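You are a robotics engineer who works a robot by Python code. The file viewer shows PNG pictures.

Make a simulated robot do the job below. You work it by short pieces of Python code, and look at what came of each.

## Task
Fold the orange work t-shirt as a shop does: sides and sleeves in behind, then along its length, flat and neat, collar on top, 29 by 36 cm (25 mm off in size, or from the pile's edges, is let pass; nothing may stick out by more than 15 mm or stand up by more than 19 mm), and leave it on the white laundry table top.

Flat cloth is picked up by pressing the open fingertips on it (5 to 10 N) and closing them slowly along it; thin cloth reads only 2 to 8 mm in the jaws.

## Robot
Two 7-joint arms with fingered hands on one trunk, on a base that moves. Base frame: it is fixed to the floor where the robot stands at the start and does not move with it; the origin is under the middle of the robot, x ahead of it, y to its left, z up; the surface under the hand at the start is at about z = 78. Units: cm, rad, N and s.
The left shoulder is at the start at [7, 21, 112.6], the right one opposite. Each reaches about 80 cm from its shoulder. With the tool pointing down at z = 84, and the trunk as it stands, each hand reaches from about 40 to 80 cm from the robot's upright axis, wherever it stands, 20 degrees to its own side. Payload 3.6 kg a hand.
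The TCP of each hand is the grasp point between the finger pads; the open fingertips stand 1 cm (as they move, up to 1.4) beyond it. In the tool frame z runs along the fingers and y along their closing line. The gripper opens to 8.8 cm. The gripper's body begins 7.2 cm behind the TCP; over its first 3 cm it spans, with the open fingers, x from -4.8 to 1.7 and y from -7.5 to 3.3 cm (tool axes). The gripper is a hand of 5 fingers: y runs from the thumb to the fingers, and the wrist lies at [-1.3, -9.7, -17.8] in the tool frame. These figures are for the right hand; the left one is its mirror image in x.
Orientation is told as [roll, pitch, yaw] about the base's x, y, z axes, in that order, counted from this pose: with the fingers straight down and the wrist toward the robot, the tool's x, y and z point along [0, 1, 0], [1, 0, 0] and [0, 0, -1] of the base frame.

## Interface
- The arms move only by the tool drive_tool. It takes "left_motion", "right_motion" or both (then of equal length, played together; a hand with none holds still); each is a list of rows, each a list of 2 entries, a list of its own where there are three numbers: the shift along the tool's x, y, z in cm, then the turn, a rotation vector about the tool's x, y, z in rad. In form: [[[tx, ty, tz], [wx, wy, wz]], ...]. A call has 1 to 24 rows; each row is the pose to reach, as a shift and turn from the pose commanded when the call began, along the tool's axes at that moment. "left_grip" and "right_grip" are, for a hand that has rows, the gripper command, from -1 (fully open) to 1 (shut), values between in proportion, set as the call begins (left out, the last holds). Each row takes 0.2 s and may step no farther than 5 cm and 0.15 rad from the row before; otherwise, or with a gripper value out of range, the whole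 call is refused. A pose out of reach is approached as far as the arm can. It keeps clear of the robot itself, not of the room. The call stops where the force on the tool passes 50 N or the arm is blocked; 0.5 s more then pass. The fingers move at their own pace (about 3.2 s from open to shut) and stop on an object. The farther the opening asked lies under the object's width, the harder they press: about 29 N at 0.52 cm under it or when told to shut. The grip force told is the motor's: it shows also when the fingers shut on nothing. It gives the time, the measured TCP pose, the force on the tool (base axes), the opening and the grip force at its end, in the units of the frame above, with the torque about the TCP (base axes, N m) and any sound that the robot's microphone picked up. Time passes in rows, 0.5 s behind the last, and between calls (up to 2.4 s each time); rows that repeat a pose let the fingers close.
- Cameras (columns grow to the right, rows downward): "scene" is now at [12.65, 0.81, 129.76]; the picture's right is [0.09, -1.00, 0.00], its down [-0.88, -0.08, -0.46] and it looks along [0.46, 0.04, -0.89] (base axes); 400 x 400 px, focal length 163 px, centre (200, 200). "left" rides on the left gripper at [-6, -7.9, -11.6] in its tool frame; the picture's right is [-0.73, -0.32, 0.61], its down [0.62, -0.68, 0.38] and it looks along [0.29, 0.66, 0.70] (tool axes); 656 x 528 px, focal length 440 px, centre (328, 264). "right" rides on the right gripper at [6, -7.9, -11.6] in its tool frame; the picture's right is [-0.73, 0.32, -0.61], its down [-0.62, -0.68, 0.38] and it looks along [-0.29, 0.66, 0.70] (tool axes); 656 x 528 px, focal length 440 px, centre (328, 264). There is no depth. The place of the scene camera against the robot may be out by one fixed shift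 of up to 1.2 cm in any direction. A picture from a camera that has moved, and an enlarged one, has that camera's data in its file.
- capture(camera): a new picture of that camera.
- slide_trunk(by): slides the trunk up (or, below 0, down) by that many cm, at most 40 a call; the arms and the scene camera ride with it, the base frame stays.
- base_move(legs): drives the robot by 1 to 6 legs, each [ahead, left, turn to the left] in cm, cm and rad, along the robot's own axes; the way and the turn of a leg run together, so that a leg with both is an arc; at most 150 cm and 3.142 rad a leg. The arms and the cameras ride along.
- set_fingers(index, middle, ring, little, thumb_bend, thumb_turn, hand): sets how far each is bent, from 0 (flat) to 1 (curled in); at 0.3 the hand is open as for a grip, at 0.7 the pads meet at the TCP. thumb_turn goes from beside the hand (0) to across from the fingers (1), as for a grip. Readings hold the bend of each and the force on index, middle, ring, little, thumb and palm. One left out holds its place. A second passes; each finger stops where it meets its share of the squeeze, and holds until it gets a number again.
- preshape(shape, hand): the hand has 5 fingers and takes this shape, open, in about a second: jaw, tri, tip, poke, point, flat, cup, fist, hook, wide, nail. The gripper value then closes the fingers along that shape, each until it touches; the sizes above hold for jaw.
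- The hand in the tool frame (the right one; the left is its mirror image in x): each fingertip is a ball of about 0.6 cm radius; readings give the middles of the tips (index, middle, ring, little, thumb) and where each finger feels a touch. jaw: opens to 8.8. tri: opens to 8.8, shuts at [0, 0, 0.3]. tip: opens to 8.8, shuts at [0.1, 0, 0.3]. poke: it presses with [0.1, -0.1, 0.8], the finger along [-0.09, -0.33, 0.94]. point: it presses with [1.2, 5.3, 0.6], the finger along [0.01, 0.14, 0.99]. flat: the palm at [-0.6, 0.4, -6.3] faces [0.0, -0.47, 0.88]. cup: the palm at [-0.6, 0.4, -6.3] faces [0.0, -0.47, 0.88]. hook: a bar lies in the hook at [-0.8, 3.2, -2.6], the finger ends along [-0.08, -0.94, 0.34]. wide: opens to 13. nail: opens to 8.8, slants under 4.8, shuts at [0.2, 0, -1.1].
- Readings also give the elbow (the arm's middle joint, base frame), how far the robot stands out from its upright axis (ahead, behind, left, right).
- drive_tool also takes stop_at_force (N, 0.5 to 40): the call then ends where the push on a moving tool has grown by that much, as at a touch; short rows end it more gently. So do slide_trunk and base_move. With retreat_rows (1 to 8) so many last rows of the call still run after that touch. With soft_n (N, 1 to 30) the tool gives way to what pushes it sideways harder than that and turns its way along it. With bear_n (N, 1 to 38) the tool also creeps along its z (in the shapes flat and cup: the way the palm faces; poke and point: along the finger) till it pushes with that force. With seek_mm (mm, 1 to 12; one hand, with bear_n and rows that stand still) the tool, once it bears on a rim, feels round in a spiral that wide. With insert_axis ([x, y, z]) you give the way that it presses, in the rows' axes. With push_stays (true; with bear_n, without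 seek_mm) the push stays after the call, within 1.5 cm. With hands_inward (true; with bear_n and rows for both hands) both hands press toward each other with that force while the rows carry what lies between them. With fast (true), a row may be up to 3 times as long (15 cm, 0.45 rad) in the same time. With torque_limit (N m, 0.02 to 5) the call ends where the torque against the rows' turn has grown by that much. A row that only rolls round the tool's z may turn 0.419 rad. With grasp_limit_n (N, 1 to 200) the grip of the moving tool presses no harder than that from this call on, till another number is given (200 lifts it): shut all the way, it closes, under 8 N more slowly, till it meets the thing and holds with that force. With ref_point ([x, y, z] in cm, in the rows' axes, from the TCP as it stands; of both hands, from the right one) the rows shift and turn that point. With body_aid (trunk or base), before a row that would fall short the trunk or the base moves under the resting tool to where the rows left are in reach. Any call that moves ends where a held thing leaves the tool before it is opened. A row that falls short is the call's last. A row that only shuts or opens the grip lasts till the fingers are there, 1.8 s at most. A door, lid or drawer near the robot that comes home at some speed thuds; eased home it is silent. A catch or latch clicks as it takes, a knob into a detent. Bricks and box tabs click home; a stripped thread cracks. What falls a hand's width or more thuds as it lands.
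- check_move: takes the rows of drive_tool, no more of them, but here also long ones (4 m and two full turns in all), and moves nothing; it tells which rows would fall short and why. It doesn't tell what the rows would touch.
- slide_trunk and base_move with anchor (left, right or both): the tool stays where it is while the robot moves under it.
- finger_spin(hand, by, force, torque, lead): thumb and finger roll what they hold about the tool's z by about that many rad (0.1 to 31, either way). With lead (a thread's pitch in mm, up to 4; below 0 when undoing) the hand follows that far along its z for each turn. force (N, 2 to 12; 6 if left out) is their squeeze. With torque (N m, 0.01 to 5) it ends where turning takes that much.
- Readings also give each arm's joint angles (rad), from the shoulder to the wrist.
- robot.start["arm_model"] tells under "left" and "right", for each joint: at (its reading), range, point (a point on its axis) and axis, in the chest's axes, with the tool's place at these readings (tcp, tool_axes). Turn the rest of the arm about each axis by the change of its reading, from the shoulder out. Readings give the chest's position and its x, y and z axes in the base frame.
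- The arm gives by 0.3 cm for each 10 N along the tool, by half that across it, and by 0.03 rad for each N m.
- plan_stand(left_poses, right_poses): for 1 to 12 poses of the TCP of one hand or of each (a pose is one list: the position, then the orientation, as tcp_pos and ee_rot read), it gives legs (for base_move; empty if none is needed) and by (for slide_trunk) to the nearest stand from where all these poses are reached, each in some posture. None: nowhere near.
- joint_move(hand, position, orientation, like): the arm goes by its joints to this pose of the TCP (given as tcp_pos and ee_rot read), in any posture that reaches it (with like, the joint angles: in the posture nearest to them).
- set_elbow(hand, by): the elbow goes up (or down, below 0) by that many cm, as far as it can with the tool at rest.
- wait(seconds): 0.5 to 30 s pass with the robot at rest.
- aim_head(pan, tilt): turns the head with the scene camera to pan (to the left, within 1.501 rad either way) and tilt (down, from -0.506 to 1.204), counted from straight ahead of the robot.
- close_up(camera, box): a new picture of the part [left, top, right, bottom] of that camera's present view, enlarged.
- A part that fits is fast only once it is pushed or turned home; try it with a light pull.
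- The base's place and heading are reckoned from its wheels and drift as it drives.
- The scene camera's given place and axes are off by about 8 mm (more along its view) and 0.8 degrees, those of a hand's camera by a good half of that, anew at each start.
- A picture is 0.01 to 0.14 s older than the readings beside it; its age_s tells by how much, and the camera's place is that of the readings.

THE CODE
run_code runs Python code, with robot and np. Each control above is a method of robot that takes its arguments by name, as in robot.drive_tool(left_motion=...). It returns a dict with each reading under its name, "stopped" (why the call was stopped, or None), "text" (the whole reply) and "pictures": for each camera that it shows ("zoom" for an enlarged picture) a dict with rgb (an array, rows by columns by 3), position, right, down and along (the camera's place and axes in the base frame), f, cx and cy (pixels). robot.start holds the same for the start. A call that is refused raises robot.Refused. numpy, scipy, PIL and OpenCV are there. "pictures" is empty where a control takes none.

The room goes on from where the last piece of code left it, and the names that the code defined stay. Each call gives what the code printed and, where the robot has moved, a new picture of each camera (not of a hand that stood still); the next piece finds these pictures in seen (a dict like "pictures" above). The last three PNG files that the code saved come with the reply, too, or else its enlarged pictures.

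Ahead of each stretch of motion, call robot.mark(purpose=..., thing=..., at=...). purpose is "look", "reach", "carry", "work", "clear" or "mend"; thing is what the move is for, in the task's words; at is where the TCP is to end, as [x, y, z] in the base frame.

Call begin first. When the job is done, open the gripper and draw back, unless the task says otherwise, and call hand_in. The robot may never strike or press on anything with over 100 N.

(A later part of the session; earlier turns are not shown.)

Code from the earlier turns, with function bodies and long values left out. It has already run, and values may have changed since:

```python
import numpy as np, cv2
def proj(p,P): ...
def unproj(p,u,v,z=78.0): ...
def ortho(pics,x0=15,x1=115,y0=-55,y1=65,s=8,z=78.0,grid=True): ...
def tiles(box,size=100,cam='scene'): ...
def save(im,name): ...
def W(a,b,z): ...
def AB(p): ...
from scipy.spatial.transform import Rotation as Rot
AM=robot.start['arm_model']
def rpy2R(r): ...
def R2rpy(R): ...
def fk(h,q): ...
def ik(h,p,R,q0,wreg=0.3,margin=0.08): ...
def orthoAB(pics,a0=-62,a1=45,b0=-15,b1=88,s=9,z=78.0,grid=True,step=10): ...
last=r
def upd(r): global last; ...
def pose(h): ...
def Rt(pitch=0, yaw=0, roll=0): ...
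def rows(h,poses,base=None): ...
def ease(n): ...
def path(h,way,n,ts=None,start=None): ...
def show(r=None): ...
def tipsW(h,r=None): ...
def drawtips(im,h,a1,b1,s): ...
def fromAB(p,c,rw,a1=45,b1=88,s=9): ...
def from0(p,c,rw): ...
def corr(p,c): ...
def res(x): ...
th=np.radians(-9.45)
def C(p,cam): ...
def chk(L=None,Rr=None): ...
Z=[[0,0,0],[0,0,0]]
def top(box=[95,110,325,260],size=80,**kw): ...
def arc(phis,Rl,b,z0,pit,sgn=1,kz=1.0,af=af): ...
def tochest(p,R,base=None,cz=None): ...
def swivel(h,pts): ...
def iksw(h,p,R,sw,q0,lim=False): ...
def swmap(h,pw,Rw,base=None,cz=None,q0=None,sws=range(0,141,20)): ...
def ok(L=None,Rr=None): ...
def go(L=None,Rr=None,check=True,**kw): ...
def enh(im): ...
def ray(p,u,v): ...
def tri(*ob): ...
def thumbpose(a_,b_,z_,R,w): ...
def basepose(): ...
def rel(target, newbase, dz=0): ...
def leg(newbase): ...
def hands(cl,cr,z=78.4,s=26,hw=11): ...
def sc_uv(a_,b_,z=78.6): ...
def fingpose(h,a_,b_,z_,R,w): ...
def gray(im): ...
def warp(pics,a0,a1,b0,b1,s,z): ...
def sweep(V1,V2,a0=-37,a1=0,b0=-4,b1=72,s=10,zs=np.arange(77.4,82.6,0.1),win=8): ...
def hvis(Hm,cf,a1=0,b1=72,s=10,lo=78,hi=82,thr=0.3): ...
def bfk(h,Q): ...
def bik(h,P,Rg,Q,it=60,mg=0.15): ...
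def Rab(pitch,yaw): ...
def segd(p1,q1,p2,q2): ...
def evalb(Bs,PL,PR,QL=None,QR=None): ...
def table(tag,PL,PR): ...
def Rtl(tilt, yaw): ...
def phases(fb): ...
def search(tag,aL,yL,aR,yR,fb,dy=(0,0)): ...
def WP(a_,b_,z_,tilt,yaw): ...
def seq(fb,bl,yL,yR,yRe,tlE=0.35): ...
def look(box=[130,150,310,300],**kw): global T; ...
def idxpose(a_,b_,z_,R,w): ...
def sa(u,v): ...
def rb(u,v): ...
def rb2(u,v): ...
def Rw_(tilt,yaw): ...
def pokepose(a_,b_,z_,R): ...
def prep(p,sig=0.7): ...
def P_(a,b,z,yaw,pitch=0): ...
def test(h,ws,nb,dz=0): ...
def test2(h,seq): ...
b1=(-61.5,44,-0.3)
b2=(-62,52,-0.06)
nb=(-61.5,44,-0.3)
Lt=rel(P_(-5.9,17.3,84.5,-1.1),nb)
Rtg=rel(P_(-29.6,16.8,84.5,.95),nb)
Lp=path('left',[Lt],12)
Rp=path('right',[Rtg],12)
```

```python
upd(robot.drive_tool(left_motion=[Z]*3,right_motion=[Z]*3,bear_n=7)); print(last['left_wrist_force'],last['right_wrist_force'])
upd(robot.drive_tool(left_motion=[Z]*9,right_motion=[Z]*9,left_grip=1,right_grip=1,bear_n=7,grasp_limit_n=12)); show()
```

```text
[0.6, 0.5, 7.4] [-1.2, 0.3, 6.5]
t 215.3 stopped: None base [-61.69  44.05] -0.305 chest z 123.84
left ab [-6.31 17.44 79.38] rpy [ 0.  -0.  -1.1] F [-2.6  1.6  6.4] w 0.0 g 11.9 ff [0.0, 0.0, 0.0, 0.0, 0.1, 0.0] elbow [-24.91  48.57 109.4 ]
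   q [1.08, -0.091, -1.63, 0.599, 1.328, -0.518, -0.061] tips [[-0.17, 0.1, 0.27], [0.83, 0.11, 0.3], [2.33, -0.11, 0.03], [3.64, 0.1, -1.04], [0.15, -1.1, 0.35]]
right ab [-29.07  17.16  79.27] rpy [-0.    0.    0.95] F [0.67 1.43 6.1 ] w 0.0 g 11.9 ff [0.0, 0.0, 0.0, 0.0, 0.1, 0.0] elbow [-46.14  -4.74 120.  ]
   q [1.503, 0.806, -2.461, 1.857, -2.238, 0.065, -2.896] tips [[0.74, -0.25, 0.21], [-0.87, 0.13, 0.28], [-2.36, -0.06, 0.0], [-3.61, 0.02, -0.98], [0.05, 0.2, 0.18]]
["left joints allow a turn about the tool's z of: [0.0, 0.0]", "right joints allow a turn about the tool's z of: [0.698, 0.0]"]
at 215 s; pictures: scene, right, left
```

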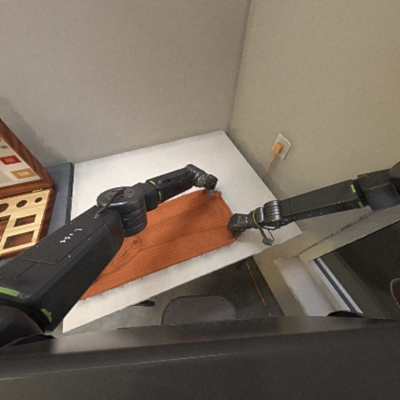

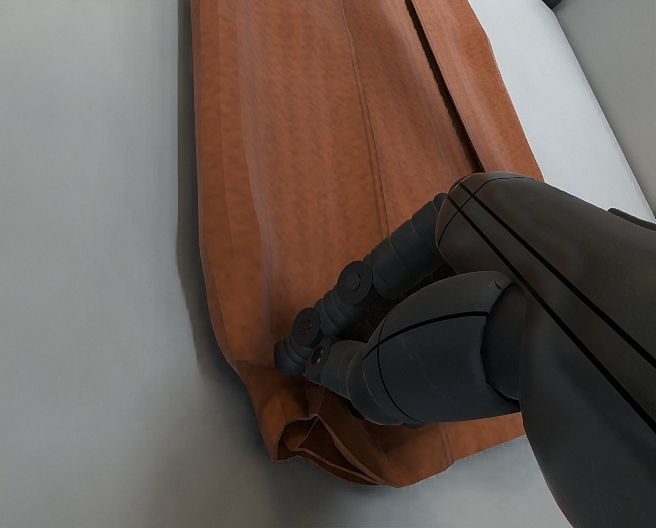

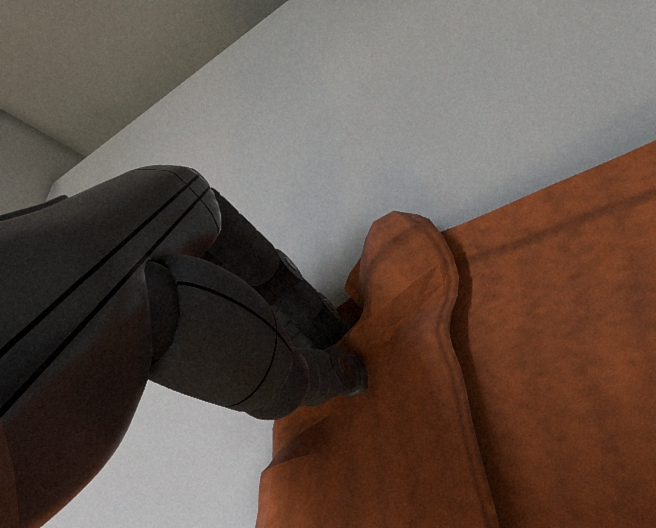

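```python
robot.mark(purpose='work',thing='fold the hem up over the shirt',at=list(map(float,W(-6.2,18.2,85.5))))
go(path('left',[P_(-6.1,18.0,85.5,-1.1)],6),path('right',[P_(-29.4,17.7,85.5,.92)],6)); show()
```

```text
['every row is in reach']
t 217.1 stopped: None base [-61.69  44.06] -0.305 chest z 123.8
left ab [-6.05 18.07 85.17] rpy [ 0.  -0.  -1.1] F [ 0.07  0.21 -0.6 ] w 0.0 g 11.7 ff [0.0, 0.0, 0.0, 0.1, 0.1, 0.0] elbow [-21.62  52.56 112.3 ]
   q [1.196, 0.065, -1.648, 0.932, 1.19, -0.63, 0.204] tips [[-0.17, 0.1, 0.27], [0.83, 0.11, 0.3], [2.33, -0.11, 0.03], [3.64, 0.1, -1.04], [0.15, -1.1, 0.35]]
right ab [-29.48  17.58  85.16] rpy [0.   0.   0.92] F [-1.02  0.03  0.3 ] w 0.0 g 2.8 ff [0.0, 0.0, 0.0, 0.1, 0.0, 0.0] elbow [-47.79  -5.83 124.4 ]
   q [1.712, 0.873, -2.531, 2.051, -2.253, 0.148, -2.793] tips [[0.72, -0.06, 0.2], [-1.04, 0.19, 0.42], [-2.26, 0.26, 0.0], [-3.56, 0.43, -0.95], [-0.14, -0.02, -0.06]]
["left joints allow a turn about the tool's z of: [0.0, -1.222]", "right joints allow a turn about the tool's z of: [0.698, 0.0]"]
at 217 s; pictures: scene, right, left
```

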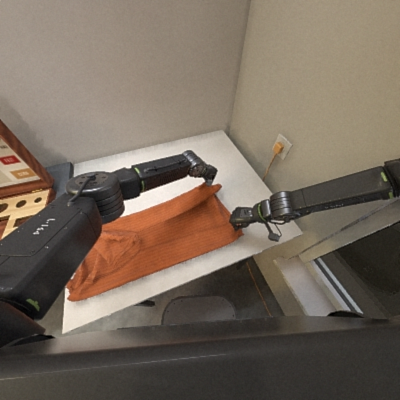

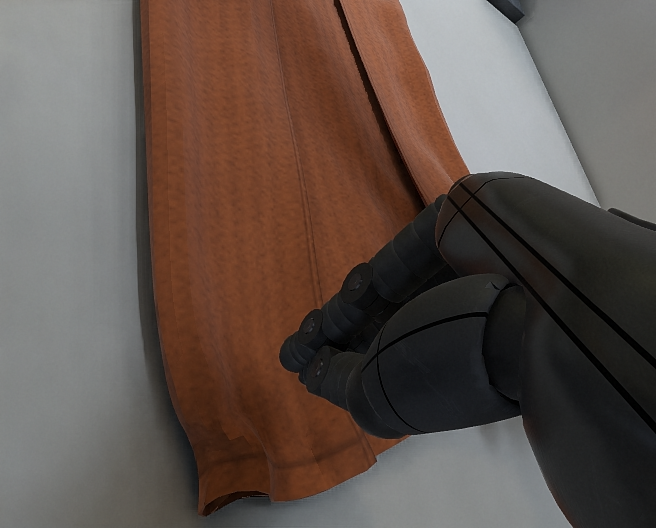

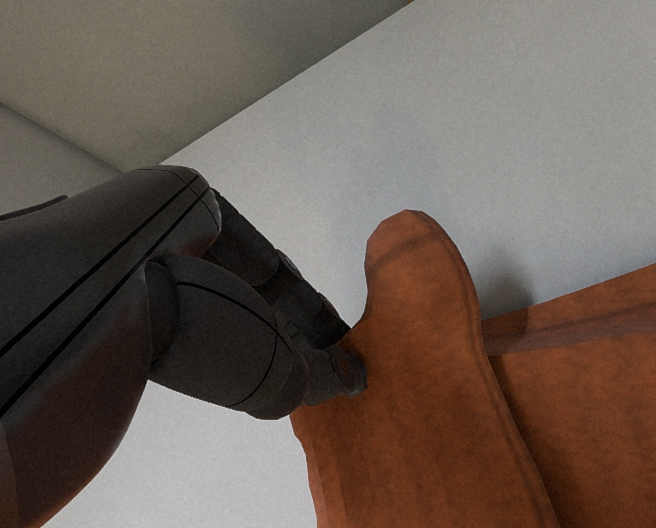

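```python
r=robot.close_up(camera='scene',box=[180,160,260,250]); save(r['pictures']['zoom']['rgb'],'z.png')
hands((-7,18),(-28,18),z=78.9)
```

```text
at 217 s; pictures: z.png, h.png
```

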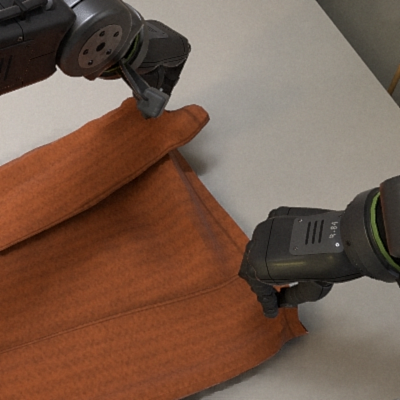

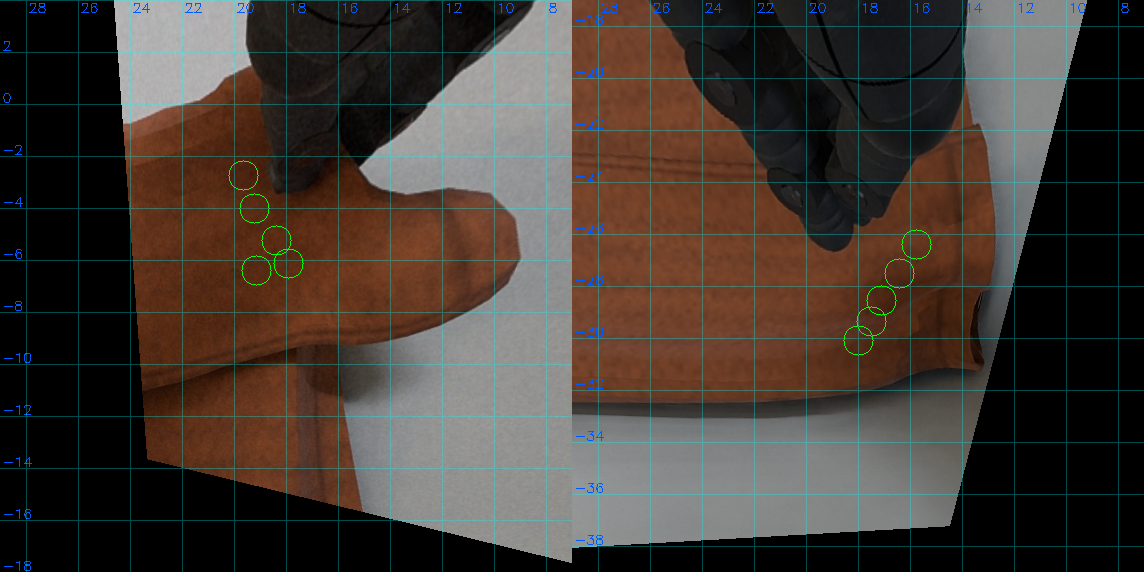

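```python
r=robot.close_up(camera='scene',box=[190,170,240,220]); S1=C(r['pictures']['zoom'],'scene'); 
from PIL import Image
im=Image.fromarray(S1['rgb']).resize((800,800),Image.BICUBIC); im.save('z.png')
Lc=C(robot.capture(camera='left')['pictures']['left'],'left'); Rc_=C(robot.capture(camera='right')['pictures']['right'],'right')
r=robot.close_up(camera='left',box=[250,180,650,500]); save(enh(r['pictures']['zoom']['rgb']),'l.png')
print(AB(Lc['position']),AB(S1['position']),AB(Rc_['position']))
```

```text
[-15.14  22.79  97.07] [-48.32  38.81 141.15] [-38.61  15.26  96.83]
at 217 s; pictures: z.png, l.png
```

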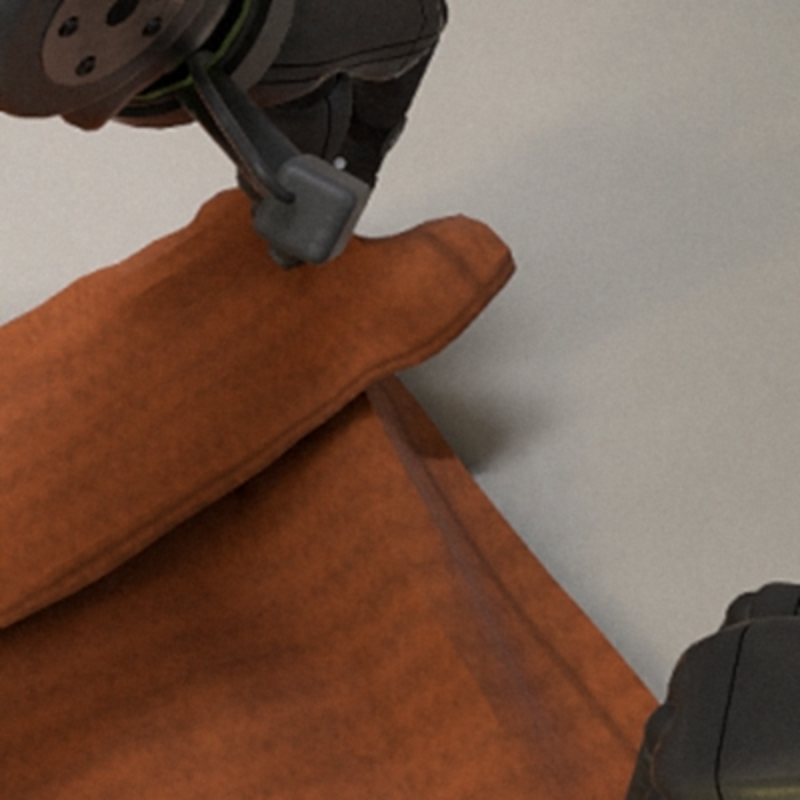

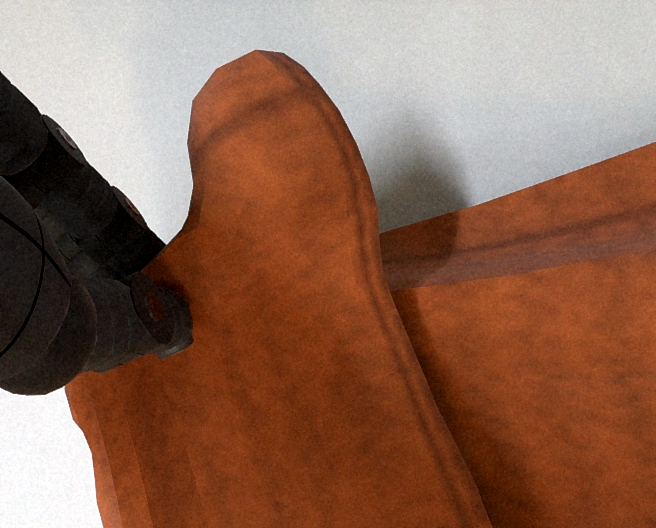

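```python
print(S1['rgb'].shape)
print('shadow/hem',tri((S1,456/2,457/2),(Lc,250+462*400/656,180+209*320/528)))
print('flap corner',tri((S1,515/2,265/2),(Lc,250+290*400/656,180+58*320/528)))
def onz(p,u,v,z):
    o,d=ray(p,u,v); return AB(o+d*(z-o[2])/d[2])
for u,v in [(392,375),(456,457),(560,590),(655,700)]: print(onz(S1,u/2,v/2,78.4))
for u,v in [(381,233),(462,209),(656,143)]: print(onz(Lc,250+u*400/656,180+v*320/528,78.4))
```

```text
(400, 400, 3)
shadow/hem (array([-11.37,  15.73,  78.92]), [0.08, 0.08])
flap corner (array([-9.39, 13.53, 84.33]), [0.15, 0.15])
[-7.64 15.99 78.4 ]
[-11.04  15.45  78.4 ]
[-16.26  14.62  78.4 ]
[-20.4   13.74  78.4 ]
[-9.15 15.86 78.4 ]
[-11.27  15.61  78.4 ]
[-15.57  14.9   78.4 ]
at 217 s; pictures: none, as the robot has not moved
```

```python
for yw in (-0.3,-0.5,-0.7):
    print('L',yw); ok(L=[P_(-6.2,16.8,80,-1.1),P_(-4.2,17.3,82,yw,0.08),P_(-4.0,17.3,79.2,yw,0.08),P_(-4.0,18,85.5,yw,0.0)])
for yw in (0.2,0.35,0.5,0.65):
    print('R',yw); ok(Rr=[P_(-30.4,17.3,82,yw,-0.08),P_(-30.4,17.3,79.2,yw,-0.08),P_(-30.4,18,85.5,yw,0.0),P_(-30.4,23,91,yw,0.0),P_(-30.4,32,93,0.8,0.0)])
```

```text
L -0.3
["left hand would fall short: row 3 (row 3: the arm would meet the robot's body; short by 2.0 cm and 0.0 rad; another posture of the arm reaches the last pose; with body_aid the robot looks for a place from which the rows are in reach)"]
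L -0.5
['left hand would fall short: row 3 (row 3: the arm is stretched; short by 0.9 cm and 0.0 rad; another posture of the arm reaches the last pose; with body_aid the robot looks for a place from which the rows are in reach)']
L -0.7
['left hand would fall short: row 3 (row 3: the arm is stretched; short by 0.8 cm and 0.0 rad; another posture of the arm reaches the last pose; with body_aid the robot looks for a place from which the rows are in reach)']
R 0.2
['every row is in reach']
R 0.35
['every row is in reach']
R 0.5
['every row is in reach']
R 0.65
['every row is in reach']
at 217 s; pictures: scene
```

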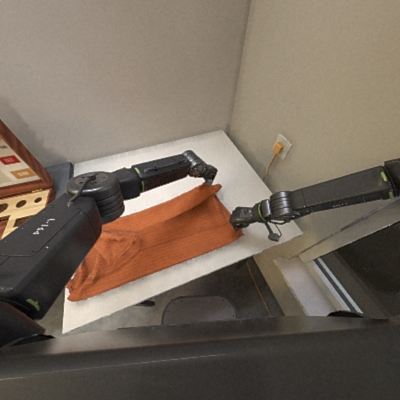

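```python
robot.mark(purpose='mend',thing='lay the hem corner back and pinch it anew across the side fold',at=list(map(float,W(-6.1,16.6,79.6))))
upd(robot.slide_trunk(by=-4.6,anchor='right'))
go(path('left',[P_(-6.0,16.7,79.6,-1.1)],4),path('right',[P_(-30.4,17.3,83.2,.45,-0.08)],4),right_grip=1-3.8/4.4)
upd(robot.drive_tool(left_motion=[Z]*1,left_grip=1-3.8/4.4))
go(path('left',[P_(-5.8,16.8,82,-1.0),P_(-4.4,17.3,83.2,-0.5,0.08)],6))
show()
hands((-7,18),(-28,18),z=79.2)
```

```text
['every row is in reach']
['every row is in reach']
Traceback (most recent call last):
  File "code108", line 5, in <module>
    go(path('left',[P_(-5.8,16.8,82,-1.0),P_(-4.4,17.3,83.2,-0.5,0.08)],6))
    ~~^^^^^^^^^^^^^^^^^^^^^^^^^^^^^^^^^^^^^^^^^^^^^^^^^^^^^^^^^^^^^^^^^^^^^
  File "code19", line 14, in go
    return upd(robot.drive_tool(**kw))
               ~~~~~~~~~~~~~~~~^^^^^^
Refused: row 4 steps farther than a row can; nothing moved
at 222 s; pictures: scene, right, left
```

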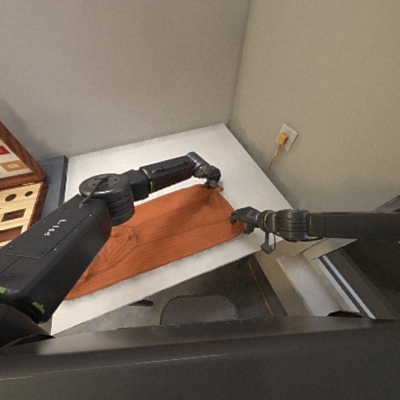

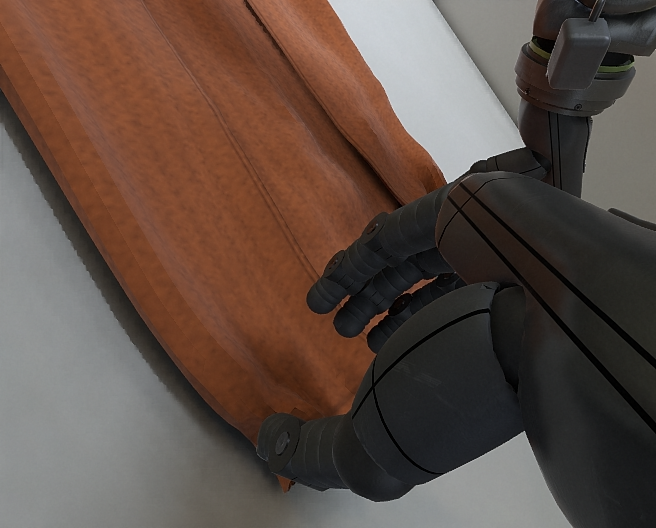

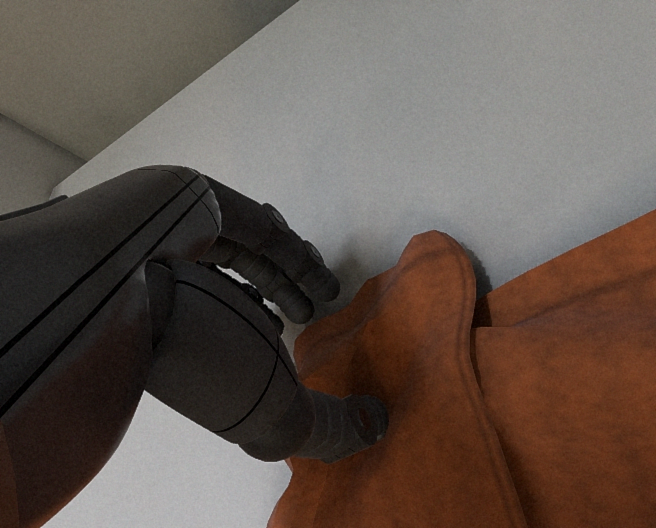

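```python
go(path('left',[P_(-5.8,16.8,82.2,-0.85,0.03),P_(-4.8,17.6,83.4,-0.5,0.08)],7))
show()
hands((-7,18),(-28,18),z=79.2)
look([130,130,330,290],b0=5,b1=60,s=17,z=79.2)
```

```text
['every row is in reach']
t 223.8 stopped: None base [-61.69  44.05] -0.305 chest z 119.06
left ab [-4.75 17.59 83.36] rpy [-0.    0.08 -0.5 ] F [-0.13  0.18 -0.5 ] w 3.83 g 0.2 ff [0.0, 0.0, 0.1, 0.1, 0.1, 0.0] elbow [-22.36  49.09 109.3 ]
   q [1.25, -0.052, -1.628, 0.888, 0.866, -0.972, 0.986] tips [[-0.46, 2.51, 0.29], [1.0, 2.51, 0.26], [2.33, 2.56, -0.05], [3.47, 2.72, -1.08], [0.02, -2.48, 0.22]]
right ab [-30.4   17.32  83.21] rpy [-0.01 -0.08  0.44] F [-0.64  0.2   0.7 ] w 3.8 g 0.0 ff [0.0, 0.0, 0.1, 0.0, 0.0, 0.0] elbow [-57.14  -8.09 113.5 ]
   q [1.243, 1.187, -1.969, 2.292, -2.805, 0.595, -2.199] tips [[0.48, 2.49, 0.37], [-0.9, 2.45, 0.47], [-2.3, 2.55, 0.11], [-3.57, 2.68, -1.02], [-0.04, -2.61, 0.2]]
["left joints allow a turn about the tool's z of: [0.873, -0.524]"]
at 224 s; pictures: scene, left, h.png, o.png
```

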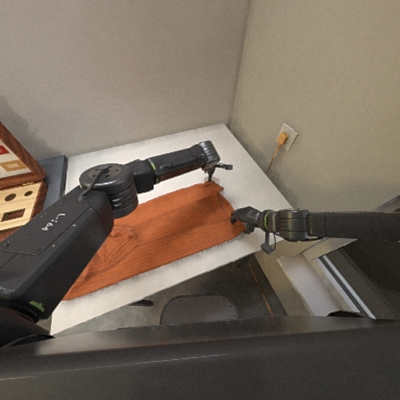

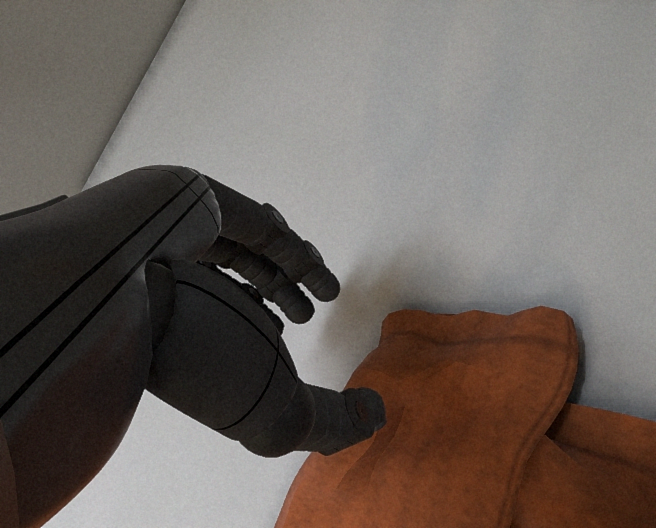

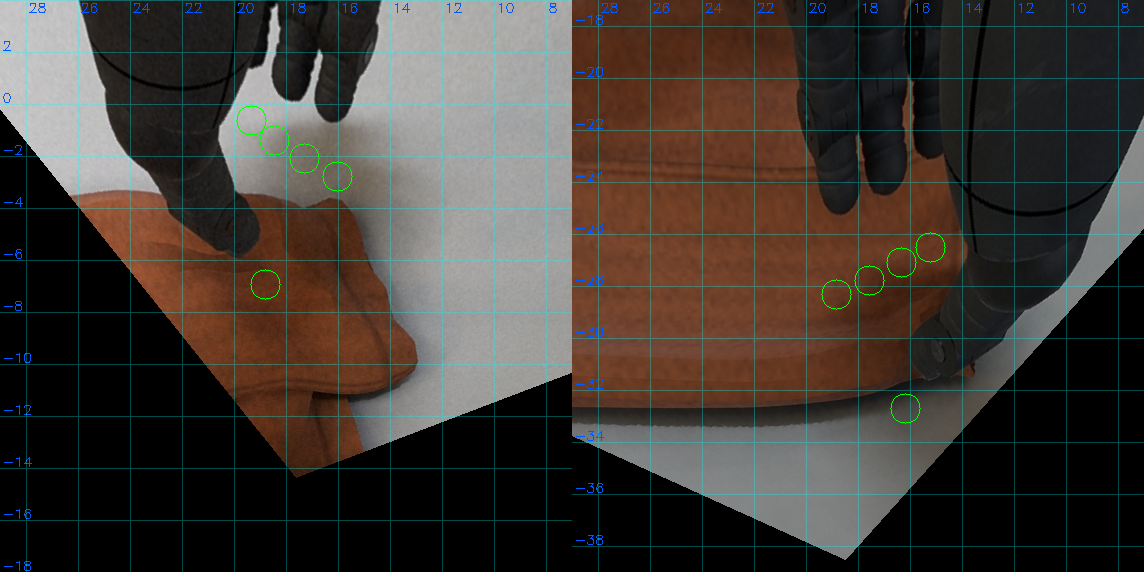

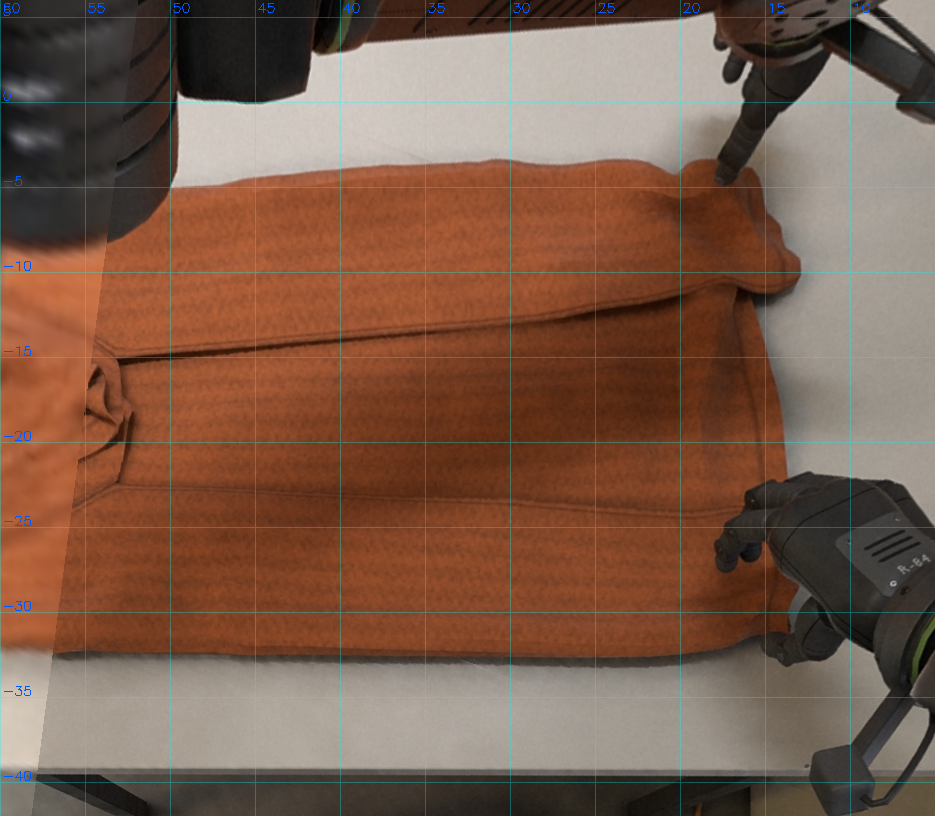

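```python
robot.mark(purpose='mend',thing='pinch the hem corners across the side folds',at=list(map(float,W(-4.9,19.2,79.3))))
go(path('left',[P_(-4.9,19.2,79.55,-0.45,0.08)],4),path('right',[P_(-30.5,17.7,79.55,.42,-0.08)],4))
upd(robot.drive_tool(left_motion=[Z]*6,right_motion=[Z]*6,bear_n=6)); show()
```

```text
['every row is in reach']
t 227.0 stopped: None base [-61.69  44.06] -0.305 chest z 119.18
left ab [-4.96 19.23 79.23] rpy [ 0.    0.08 -0.46] F [1.17 0.3  6.6 ] w 3.74 g 0.1 ff [5.8, 0.0, 0.0, 0.0, 0.0, 0.0] elbow [-23.13  49.47 107.2 ]
   q [1.175, -0.047, -1.655, 0.85, 0.794, -0.915, 1.045] tips [[-0.46, 2.41, 0.38], [1.0, 2.51, 0.26], [2.33, 2.56, -0.05], [3.47, 2.72, -1.08], [0.02, -2.65, 0.34]]
right ab [-30.53  17.77  79.14] rpy [ 0.   -0.07  0.42] F [-1.2 -0.1  6.2] w 3.96 g 0.1 ff [0.0, 0.0, 0.0, 0.1, 3.8, 0.1] elbow [-57.72  -7.07 109.4 ]
   q [0.911, 1.138, -1.714, 2.187, -2.862, 0.592, -2.246] tips [[0.48, 2.41, 0.3], [-1.0, 2.5, 0.3], [-2.3, 2.55, 0.11], [-3.57, 2.68, -1.02], [-0.04, -2.61, 0.2]]
["left joints allow a turn about the tool's z of: [0.698, -0.524]", "right joints allow a turn about the tool's z of: [0.0, -0.524]"]
at 227 s; pictures: scene, right, left
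```

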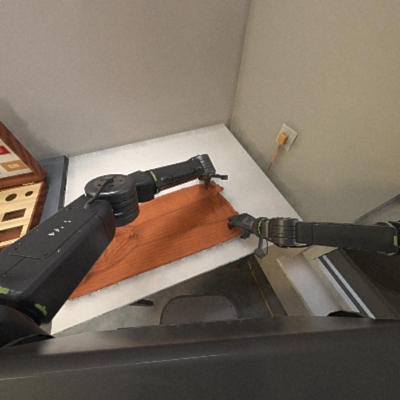

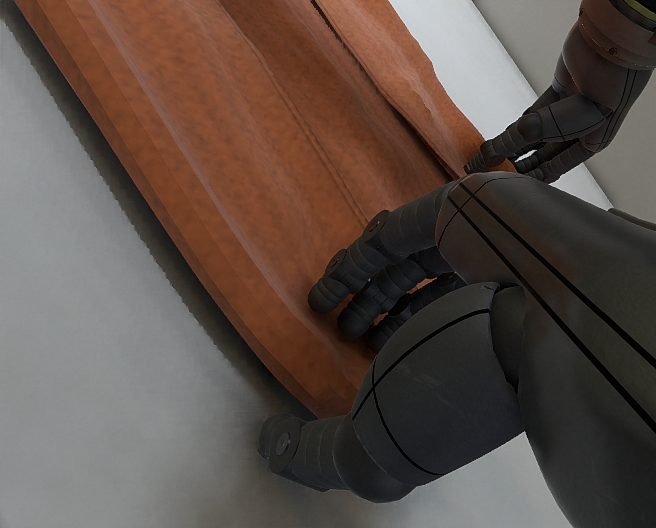

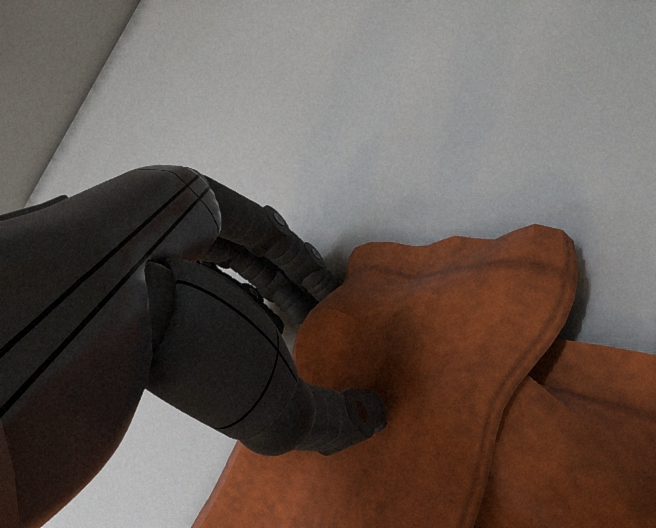

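```python
upd(robot.drive_tool(left_motion=[Z]*9,right_motion=[Z]*9,left_grip=1,right_grip=1,bear_n=5,grasp_limit_n=9.5)); show()
```

```text
t 231.3 stopped: None base [-61.69  44.05] -0.305 chest z 119.18
left ab [-5.07 19.21 79.22] rpy [ 0.    0.08 -0.46] F [-1.56  0.25  5.7 ] w 0.0 g 8.9 ff [0.0, 0.1, 0.0, 0.1, 0.0, 0.0] elbow [-23.22  49.36 107.2 ]
   q [1.175, -0.052, -1.649, 0.841, 0.803, -0.92, 1.031] tips [[-0.44, 0.17, 0.25], [0.99, -0.08, 0.46], [2.41, -0.1, -0.08], [3.64, 0.01, -0.98], [-0.06, -1.41, 0.31]]
right ab [-30.49  17.79  79.26] rpy [ 0.01 -0.08  0.42] F [-0.67  1.    4.5 ] w 0.03 g 9.6 ff [0.1, 0.0, 0.0, 0.0, 0.0, 0.1] elbow [-57.81  -7.09 109.4 ]
   q [0.911, 1.14, -1.71, 2.189, -2.864, 0.588, -2.246] tips [[0.48, 1.04, 0.4], [-0.93, 1.2, 0.28], [-2.4, 0.45, 0.02], [-3.54, 0.66, -0.98], [-0.01, -0.32, 0.28]]
["left joints allow a turn about the tool's z of: [0.698, -0.524]", "right joints allow a turn about the tool's z of: [0.0, -0.524]"]
at 231 s; pictures: scene, right, left
```

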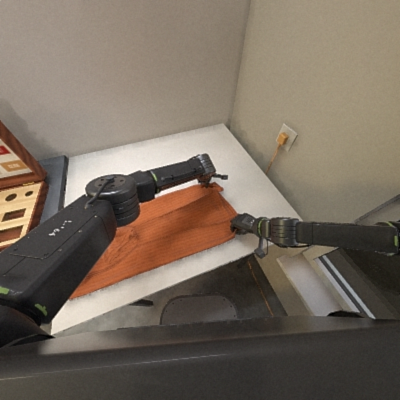

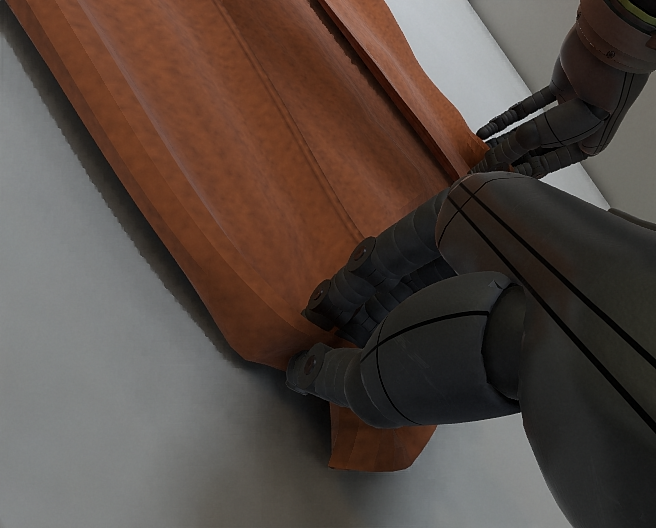

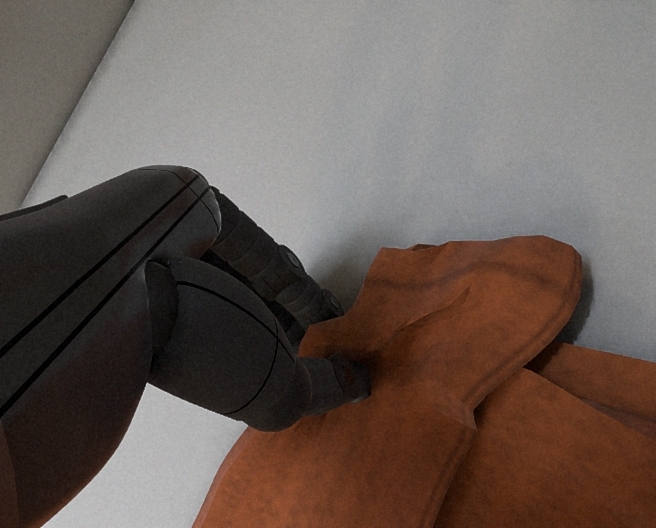

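```python
robot.mark(purpose='work',thing='fold the hem up over the shirt',at=list(map(float,W(-4.4,18.5,86.5))))
go(path('left',[P_(-4.3,18.6,86.5,-0.45,0.0)],6),path('right',[P_(-30.9,18.0,86.5,.42,0.0)],6)); show()
r=robot.close_up(camera='scene',box=[170,150,270,250]); save(r['pictures']['zoom']['rgb'],'z.png')
```

```text
['every row is in reach']
t 233.1 stopped: None base [-61.69  44.06] -0.305 chest z 119.18
left ab [-4.25 18.62 86.33] rpy [-0.   -0.   -0.45] F [-0.44  0.84 -1.3 ] w 0.0 g 9.1 ff [0.0, 0.1, 0.0, 0.0, 0.1, 0.1] elbow [-21.06  51.64 110.  ]
   q [1.272, 0.04, -1.6, 1.082, 0.733, -1.049, 1.138] tips [[-0.44, 0.17, 0.25], [0.99, -0.08, 0.46], [2.43, -0.19, 0.0], [3.64, 0.01, -0.98], [-0.06, -1.41, 0.31]]
right ab [-30.95  17.92  86.27] rpy [-0.01  0.    0.42] F [-0.66 -0.31  0.3 ] w 0.03 g 9.1 ff [0.1, 0.0, 0.0, 0.0, 0.0, 0.1] elbow [-57.77  -8.   112.8 ]
   q [1.115, 1.201, -1.698, 2.375, -2.541, 0.801, -2.386] tips [[0.48, 1.04, 0.4], [-0.93, 1.2, 0.28], [-2.4, 0.45, 0.02], [-3.54, 0.66, -0.98], [-0.01, -0.32, 0.28]]
["left joints allow a turn about the tool's z of: [1.222, -0.873]", "right joints allow a turn about the tool's z of: [0.698, -0.349]"]
at 233 s; pictures: scene, right, left, z.png
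```

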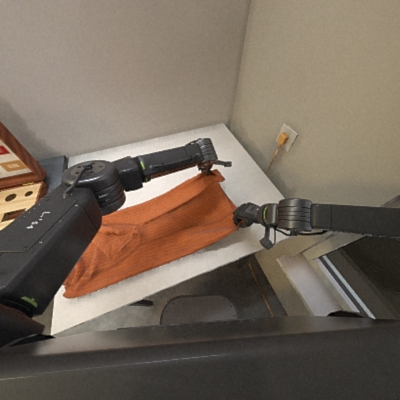

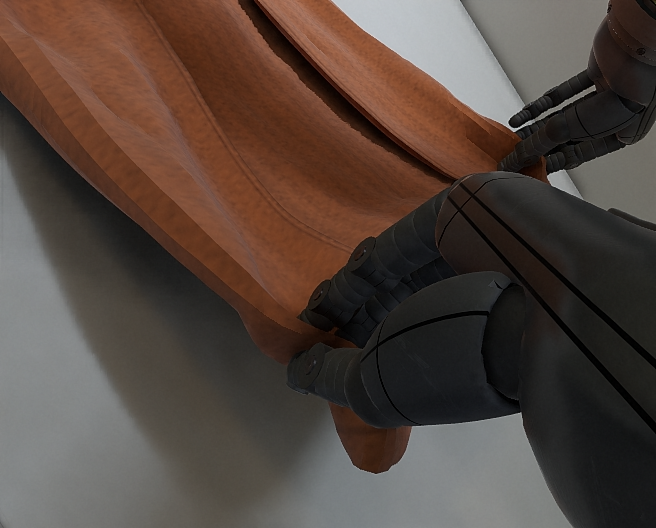

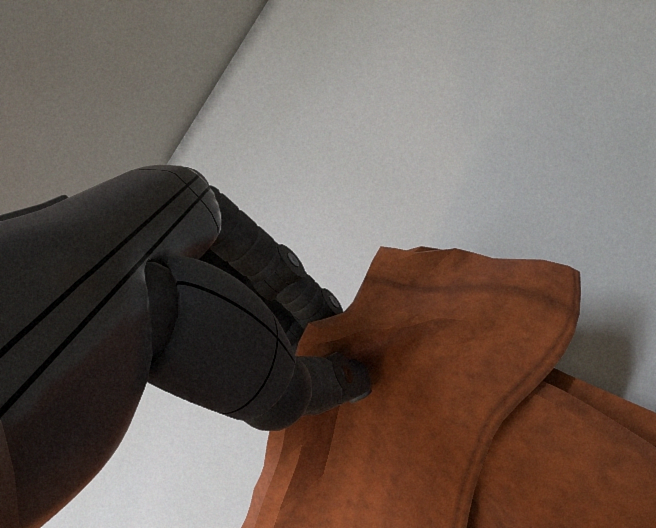

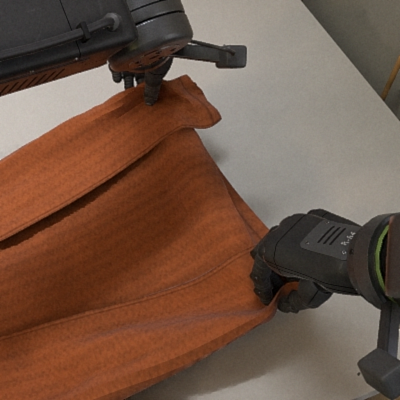

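```python
robot.mark(purpose='work',thing='fold the hem up over the shirt',at=list(map(float,W(-4.3,18.6,104))))
upd(robot.slide_trunk(by=18)); show()
r=robot.close_up(camera='scene',box=[70,150,280,310]); save(r['pictures']['zoom']['rgb'],'z.png')
look([70,150,280,310],b0=5,b1=88,s=12,z=78.9)
```

```text
t 235.9 stopped: None base [-61.69  44.06] -0.305 chest z 137.12
left ab [ -4.21  18.62 104.19] rpy [-0.    0.   -0.45] F [-0.3   0.56 -1.4 ] w 0.0 g 9.8 ff [0.0, 0.0, 0.0, 0.1, 0.0, 0.0] elbow [-20.96  51.66 128.3 ]
   q [1.285, 0.04, -1.625, 1.084, 0.749, -1.04, 1.15] tips [[-0.44, 0.17, 0.25], [0.99, -0.08, 0.46], [2.43, -0.19, 0.0], [3.64, 0.01, -0.98], [-0.06, -1.41, 0.31]]
right ab [-30.85  17.93 104.21] rpy [-0.01  0.    0.42] F [-0.69  0.49  0.2 ] w 0.03 g 9.9 ff [0.1, 0.1, 0.0, 0.0, 0.1, 0.0] elbow [-57.77  -8.   130.6 ]
   q [1.107, 1.199, -1.688, 2.375, -2.539, 0.806, -2.389] tips [[0.48, 1.04, 0.4], [-0.93, 1.2, 0.28], [-2.4, 0.45, 0.02], [-3.54, 0.66, -0.98], [-0.01, -0.32, 0.28]]
at 236 s; pictures: scene, right, left, z.png, o.png
```

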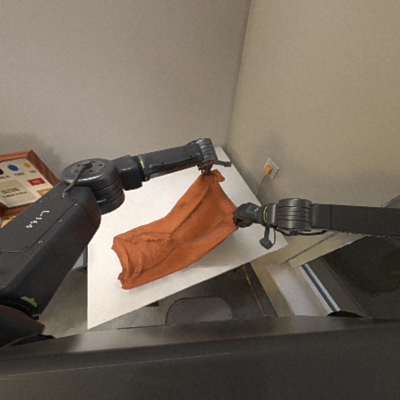

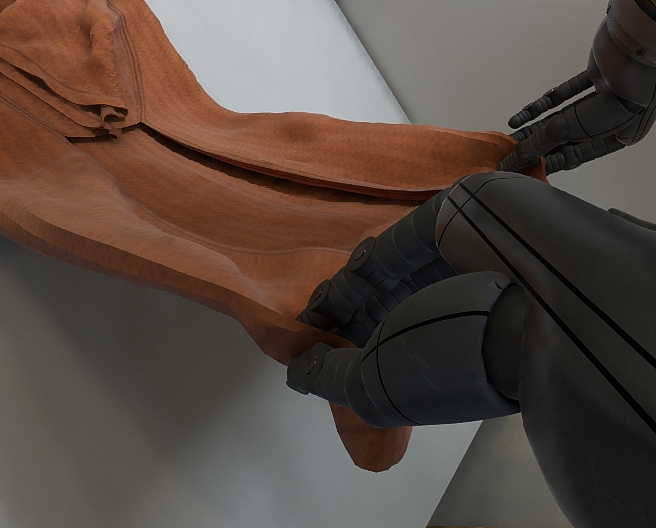

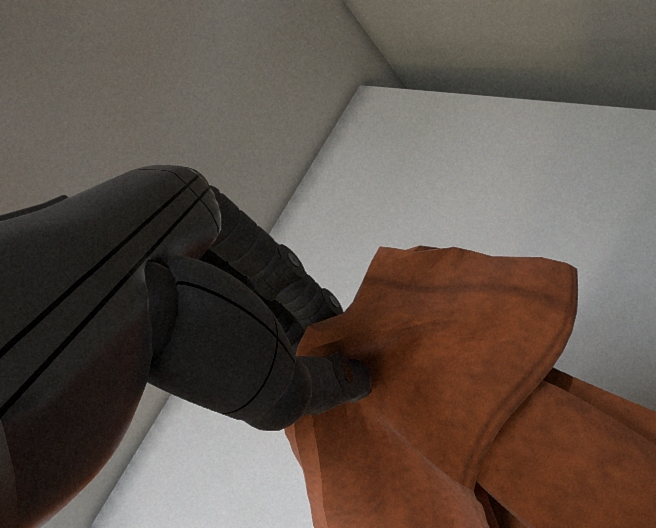

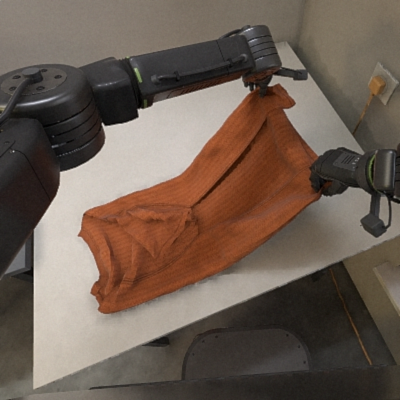

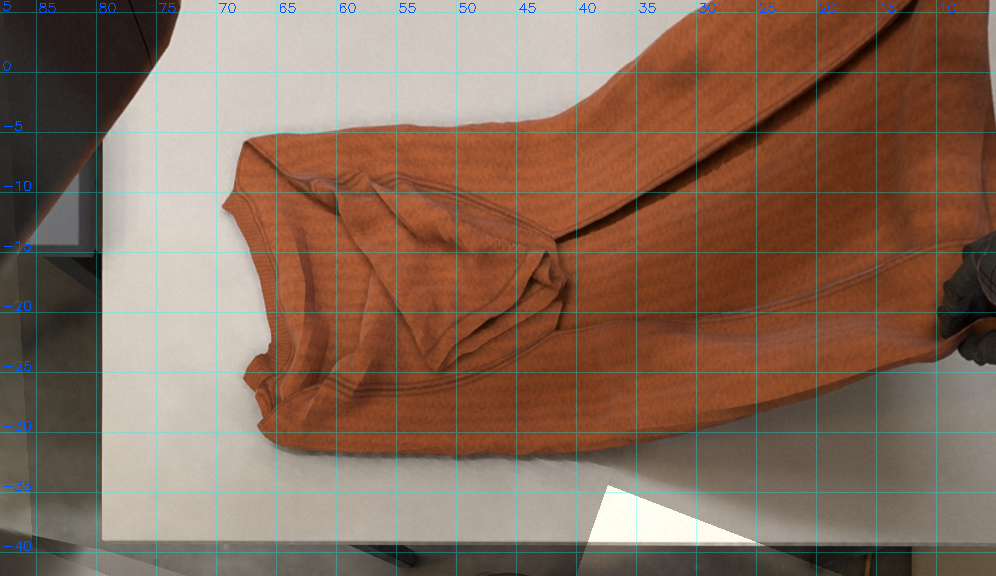

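```python
cz=last['chest position'][2]
def short(t):
    s=' '.join(t); return 'OK' if 'every row' in s else s[s.find('short:')+6:s.find('; short by')+24]
def seqs(b2,h,zg=124,yf=1.3):
    a=-30.9 if h=='right' else -4.4; s=1 if h=='right' else -1; af=-30 if h=='right' else -6.6
    y0=.42 if h=='right' else -.45
    d0=0; dg=zg-cz; dt=140.2-cz
    S=[(P_(a,32,105,y0),b2,d0),(P_(a,48,104,y0),b2,d0),(P_(a,57,95,y0+.1*s),b2,d0),(P_(a,57,95,y0+.1*s),b2,dg),(P_(a,64,87,y0+.15*s),b2,dg),(P_(a,66,81,y0+.2*s),b2,dg),(P_(a,64,88,y0+.2*s),b2,dg),
       (P_(af,39.3,85,yf*s),b2,dg),(P_(af,39.3,79.2,yf*s),b2,dg),(P_(af,39.3,88,yf*s),b2,dg),(P_(af,37,108,yf*s),b2,dt),(P_(af,33,116,yf*s),b2,dt),(P_(af,45,106,yf*s),b2,dt),(P_(af,55,96,yf*s),b2,dt),(P_(af,55,96,yf*s),b2,dg),(P_(af,70,80,yf*s),b2,dg)]
    return S
for b2 in [(-62,56,-0.3),(-62,54,-0.15),(-65,54,-0.15),(-65,52,-0.05),(-67,50,-0.05),(-65,58,-0.2)]:
    print(b2)
    for h in ('right','left'):
        try: print('   ',h,short(test2(h,seqs(b2,h))))
        except Exception as e: print('   ',h,e)
```

```text
(-62, 56, -0.3)
    right  row 11, 12, 13 (row 11: joint 3, 7 at its end (1 is at the shoulder); short by 4.6 cm and 0.
    left OK
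(-62, 54, -0.15)
    right  row 2, 11, 12, 13 (row 2: joint 4 at its end (1 is at the shoulder); short by 15.1 cm and 0
    left OK
(-65, 54, -0.15)
    right  row 11, 12, 13 (row 11: joint 3, 7 at its end (1 is at the shoulder); short by 3.3 cm and 0.
    left OK
(-65, 52, -0.05)
    right  row 11, 12, 13 (row 11: joint 3, 7 at its end (1 is at the shoulder); short by 0.5 cm and 0.
    left  row 9 (row 9: the arm is stretched; short by 0.7 cm and 0.
(-67, 50, -0.05)
    right  row 12, 13 (row 12: joint 3, 7 at its end (1 is at the shoulder); short by 8.0 cm and 0.
    left  row 9 (row 9: the arm is stretched; short by 2.8 cm and 0.
(-65, 58, -0.2)
    right  row 3, 8, 9, 10, 11, 12, 13 (row 3: joint 5 at its end (1 is at the shoulder); short by 4.3 cm and 0.
    left OK
at 237 s; pictures: scene
```

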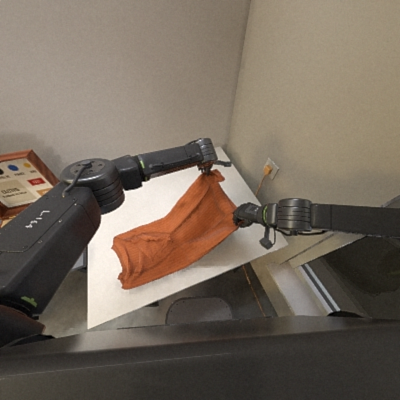

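```python
print(np.array(AM['right']['range']))
def seqR(b2,yf,tl,pit=0,zg=124,bh=33):
    a=-30.9; af=-30; y0=.42; dg=zg-cz; dt=140.2-cz
    def Q(b,z,t,p=0):
        return (W(af,b,z),Rot.from_euler('z',th).as_matrix()@Rot.from_euler('y',p).as_matrix()@Rtl(t,yf))
    return [(P_(a,32,105,y0),b2,0),(P_(a,48,104,y0),b2,0),(P_(a,57,95,y0+.1),b2,0),(P_(a,57,95,y0+.1),b2,dg),(P_(a,64,87,y0+.15),b2,dg),(P_(a,66,81,y0+.2),b2,dg),(P_(a,64,88,y0+.2),b2,dg),
       (Q(39.3,85,0),b2,dg),(Q(39.3,79.2,0),b2,dg),(Q(39.3,86,0),b2,dg),(Q((39.3+bh)/2,109,tl*.6,pit*.6),b2,dt),(Q(bh,116,tl,pit),b2,dt),(Q(bh+12,106,tl*.6,pit*.6),b2,dt),(Q(55,96,0),b2,dt),(Q(55,96,0),b2,dg),(Q(70,80,0),b2,dg)]
for b2 in [(-62,56,-0.3),(-64,54,-0.2),(-64,52,-0.1)]:
    for yf,tl,pit in [(1.0,0,0),(0.8,0,0),(1.3,0.4,0),(1.0,0.3,0),(1.0,0,-0.3),(1.3,0,-0.4)]:
        print(b2,yf,tl,pit,short(test2('right',seqR(b2,yf,tl,pit))))
```

```text
[[-1.15  2.97]
 [-0.4   2.57]
 [-2.57  2.57]
 [ 0.03  2.51]
 [-2.86  2.86]
 [-1.41  1.41]
 [-3.    3.  ]]
(-62, 56, -0.3) 1.0 0 0  row 12 (row 12: joint 3, 7 at its end (1 is at the shoulder); short by 3.0 cm and 0.
(-62, 56, -0.3) 0.8 0 0 OK
(-62, 56, -0.3) 1.3 0.4 0  row 11, 12, 13 (row 11: joint 3, 7 at its end (1 is at the shoulder); short by 7.3 cm and 0.
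(-62, 56, -0.3) 1.0 0.3 0  row 12, 13 (row 12: joint 3, 7 at its end (1 is at the shoulder); short by 7.8 cm and 0.
(-62, 56, -0.3) 1.0 0 -0.3 OK
(-62, 56, -0.3) 1.3 0 -0.4  row 12 (row 12: joint 3, 7 at its end (1 is at the shoulder); short by 3.7 cm and 0.
(-64, 54, -0.2) 1.0 0 0  row 12 (row 12: joint 3, 7 at its end (1 is at the shoulder); short by 0.9 cm and 0.
(-64, 54, -0.2) 0.8 0 0 OK
(-64, 54, -0.2) 1.3 0.4 0  row 11, 12, 13 (row 11: joint 3, 7 at its end (1 is at the shoulder); short by 6.0 cm and 0.
(-64, 54, -0.2) 1.0 0.3 0  row 12, 13 (row 12: joint 3, 7 at its end (1 is at the shoulder); short by 6.4 cm and 0.
(-64, 54, -0.2) 1.0 0 -0.3 OK
(-64, 54, -0.2) 1.3 0 -0.4  row 12 (row 12: joint 3, 7 at its end (1 is at the shoulder); short by 2.0 cm and 0.
(-64, 52, -0.1) 1.0 0 0 OK
(-64, 52, -0.1) 0.8 0 0  row 14 (row 14: joint 5 at its end (1 is at the shoulder); short by 1.7 cm and 0.
(-64, 52, -0.1) 1.3 0.4 0  row 11, 12, 13 (row 11: joint 3, 7 at its end (1 is at the shoulder); short by 3.9 cm and 0.
(-64, 52, -0.1) 1.0 0.3 0  row 12 (row 12: joint 3, 7 at its end (1 is at the shoulder); short by 4.6 cm and 0.
(-64, 52, -0.1) 1.0 0 -0.3  row 12, 13 (row 12: joint 4 at its end (1 is at the shoulder); short by 3.9 cm and 0.
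(-64, 52, -0.1) 1.3 0 -0.4  row 12 (row 12: joint 3, 4, 7 at its end (1 is at the shoulder); short by 1.6 cm and 0.
at 237 s; pictures: scene
```

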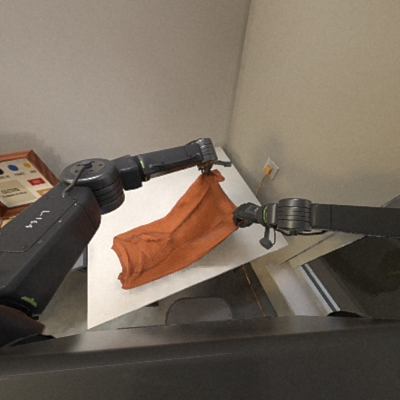

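```python
b2=(-64.8,53,-0.16)
for yf in (0.9,1.0,1.1): print(yf,short(test2('right',seqR(b2,yf,0,0,zg=122))))
print(short(test2('left',seqs(b2,'left',zg=122,yf=1.1))))
b0=basepose()
for h in ('left','right'):
    p,R=pose(h); q=W(b2[0],b2[1],0)+Rot.from_euler('z',b2[2]-b0[2]).as_matrix()@(p-W(b0[0],b0[1],0)); print(h,AB(q))
```

```text
0.9 OK
1.0 OK
1.1  row 12 (row 12: joint 3, 7 at its end (1 is at the shoulder); short by 3.7 cm and 0.
OK
left [ -4.25  36.14 104.19]
right [-30.51  31.6  104.21]
at 237 s; pictures: scene
```

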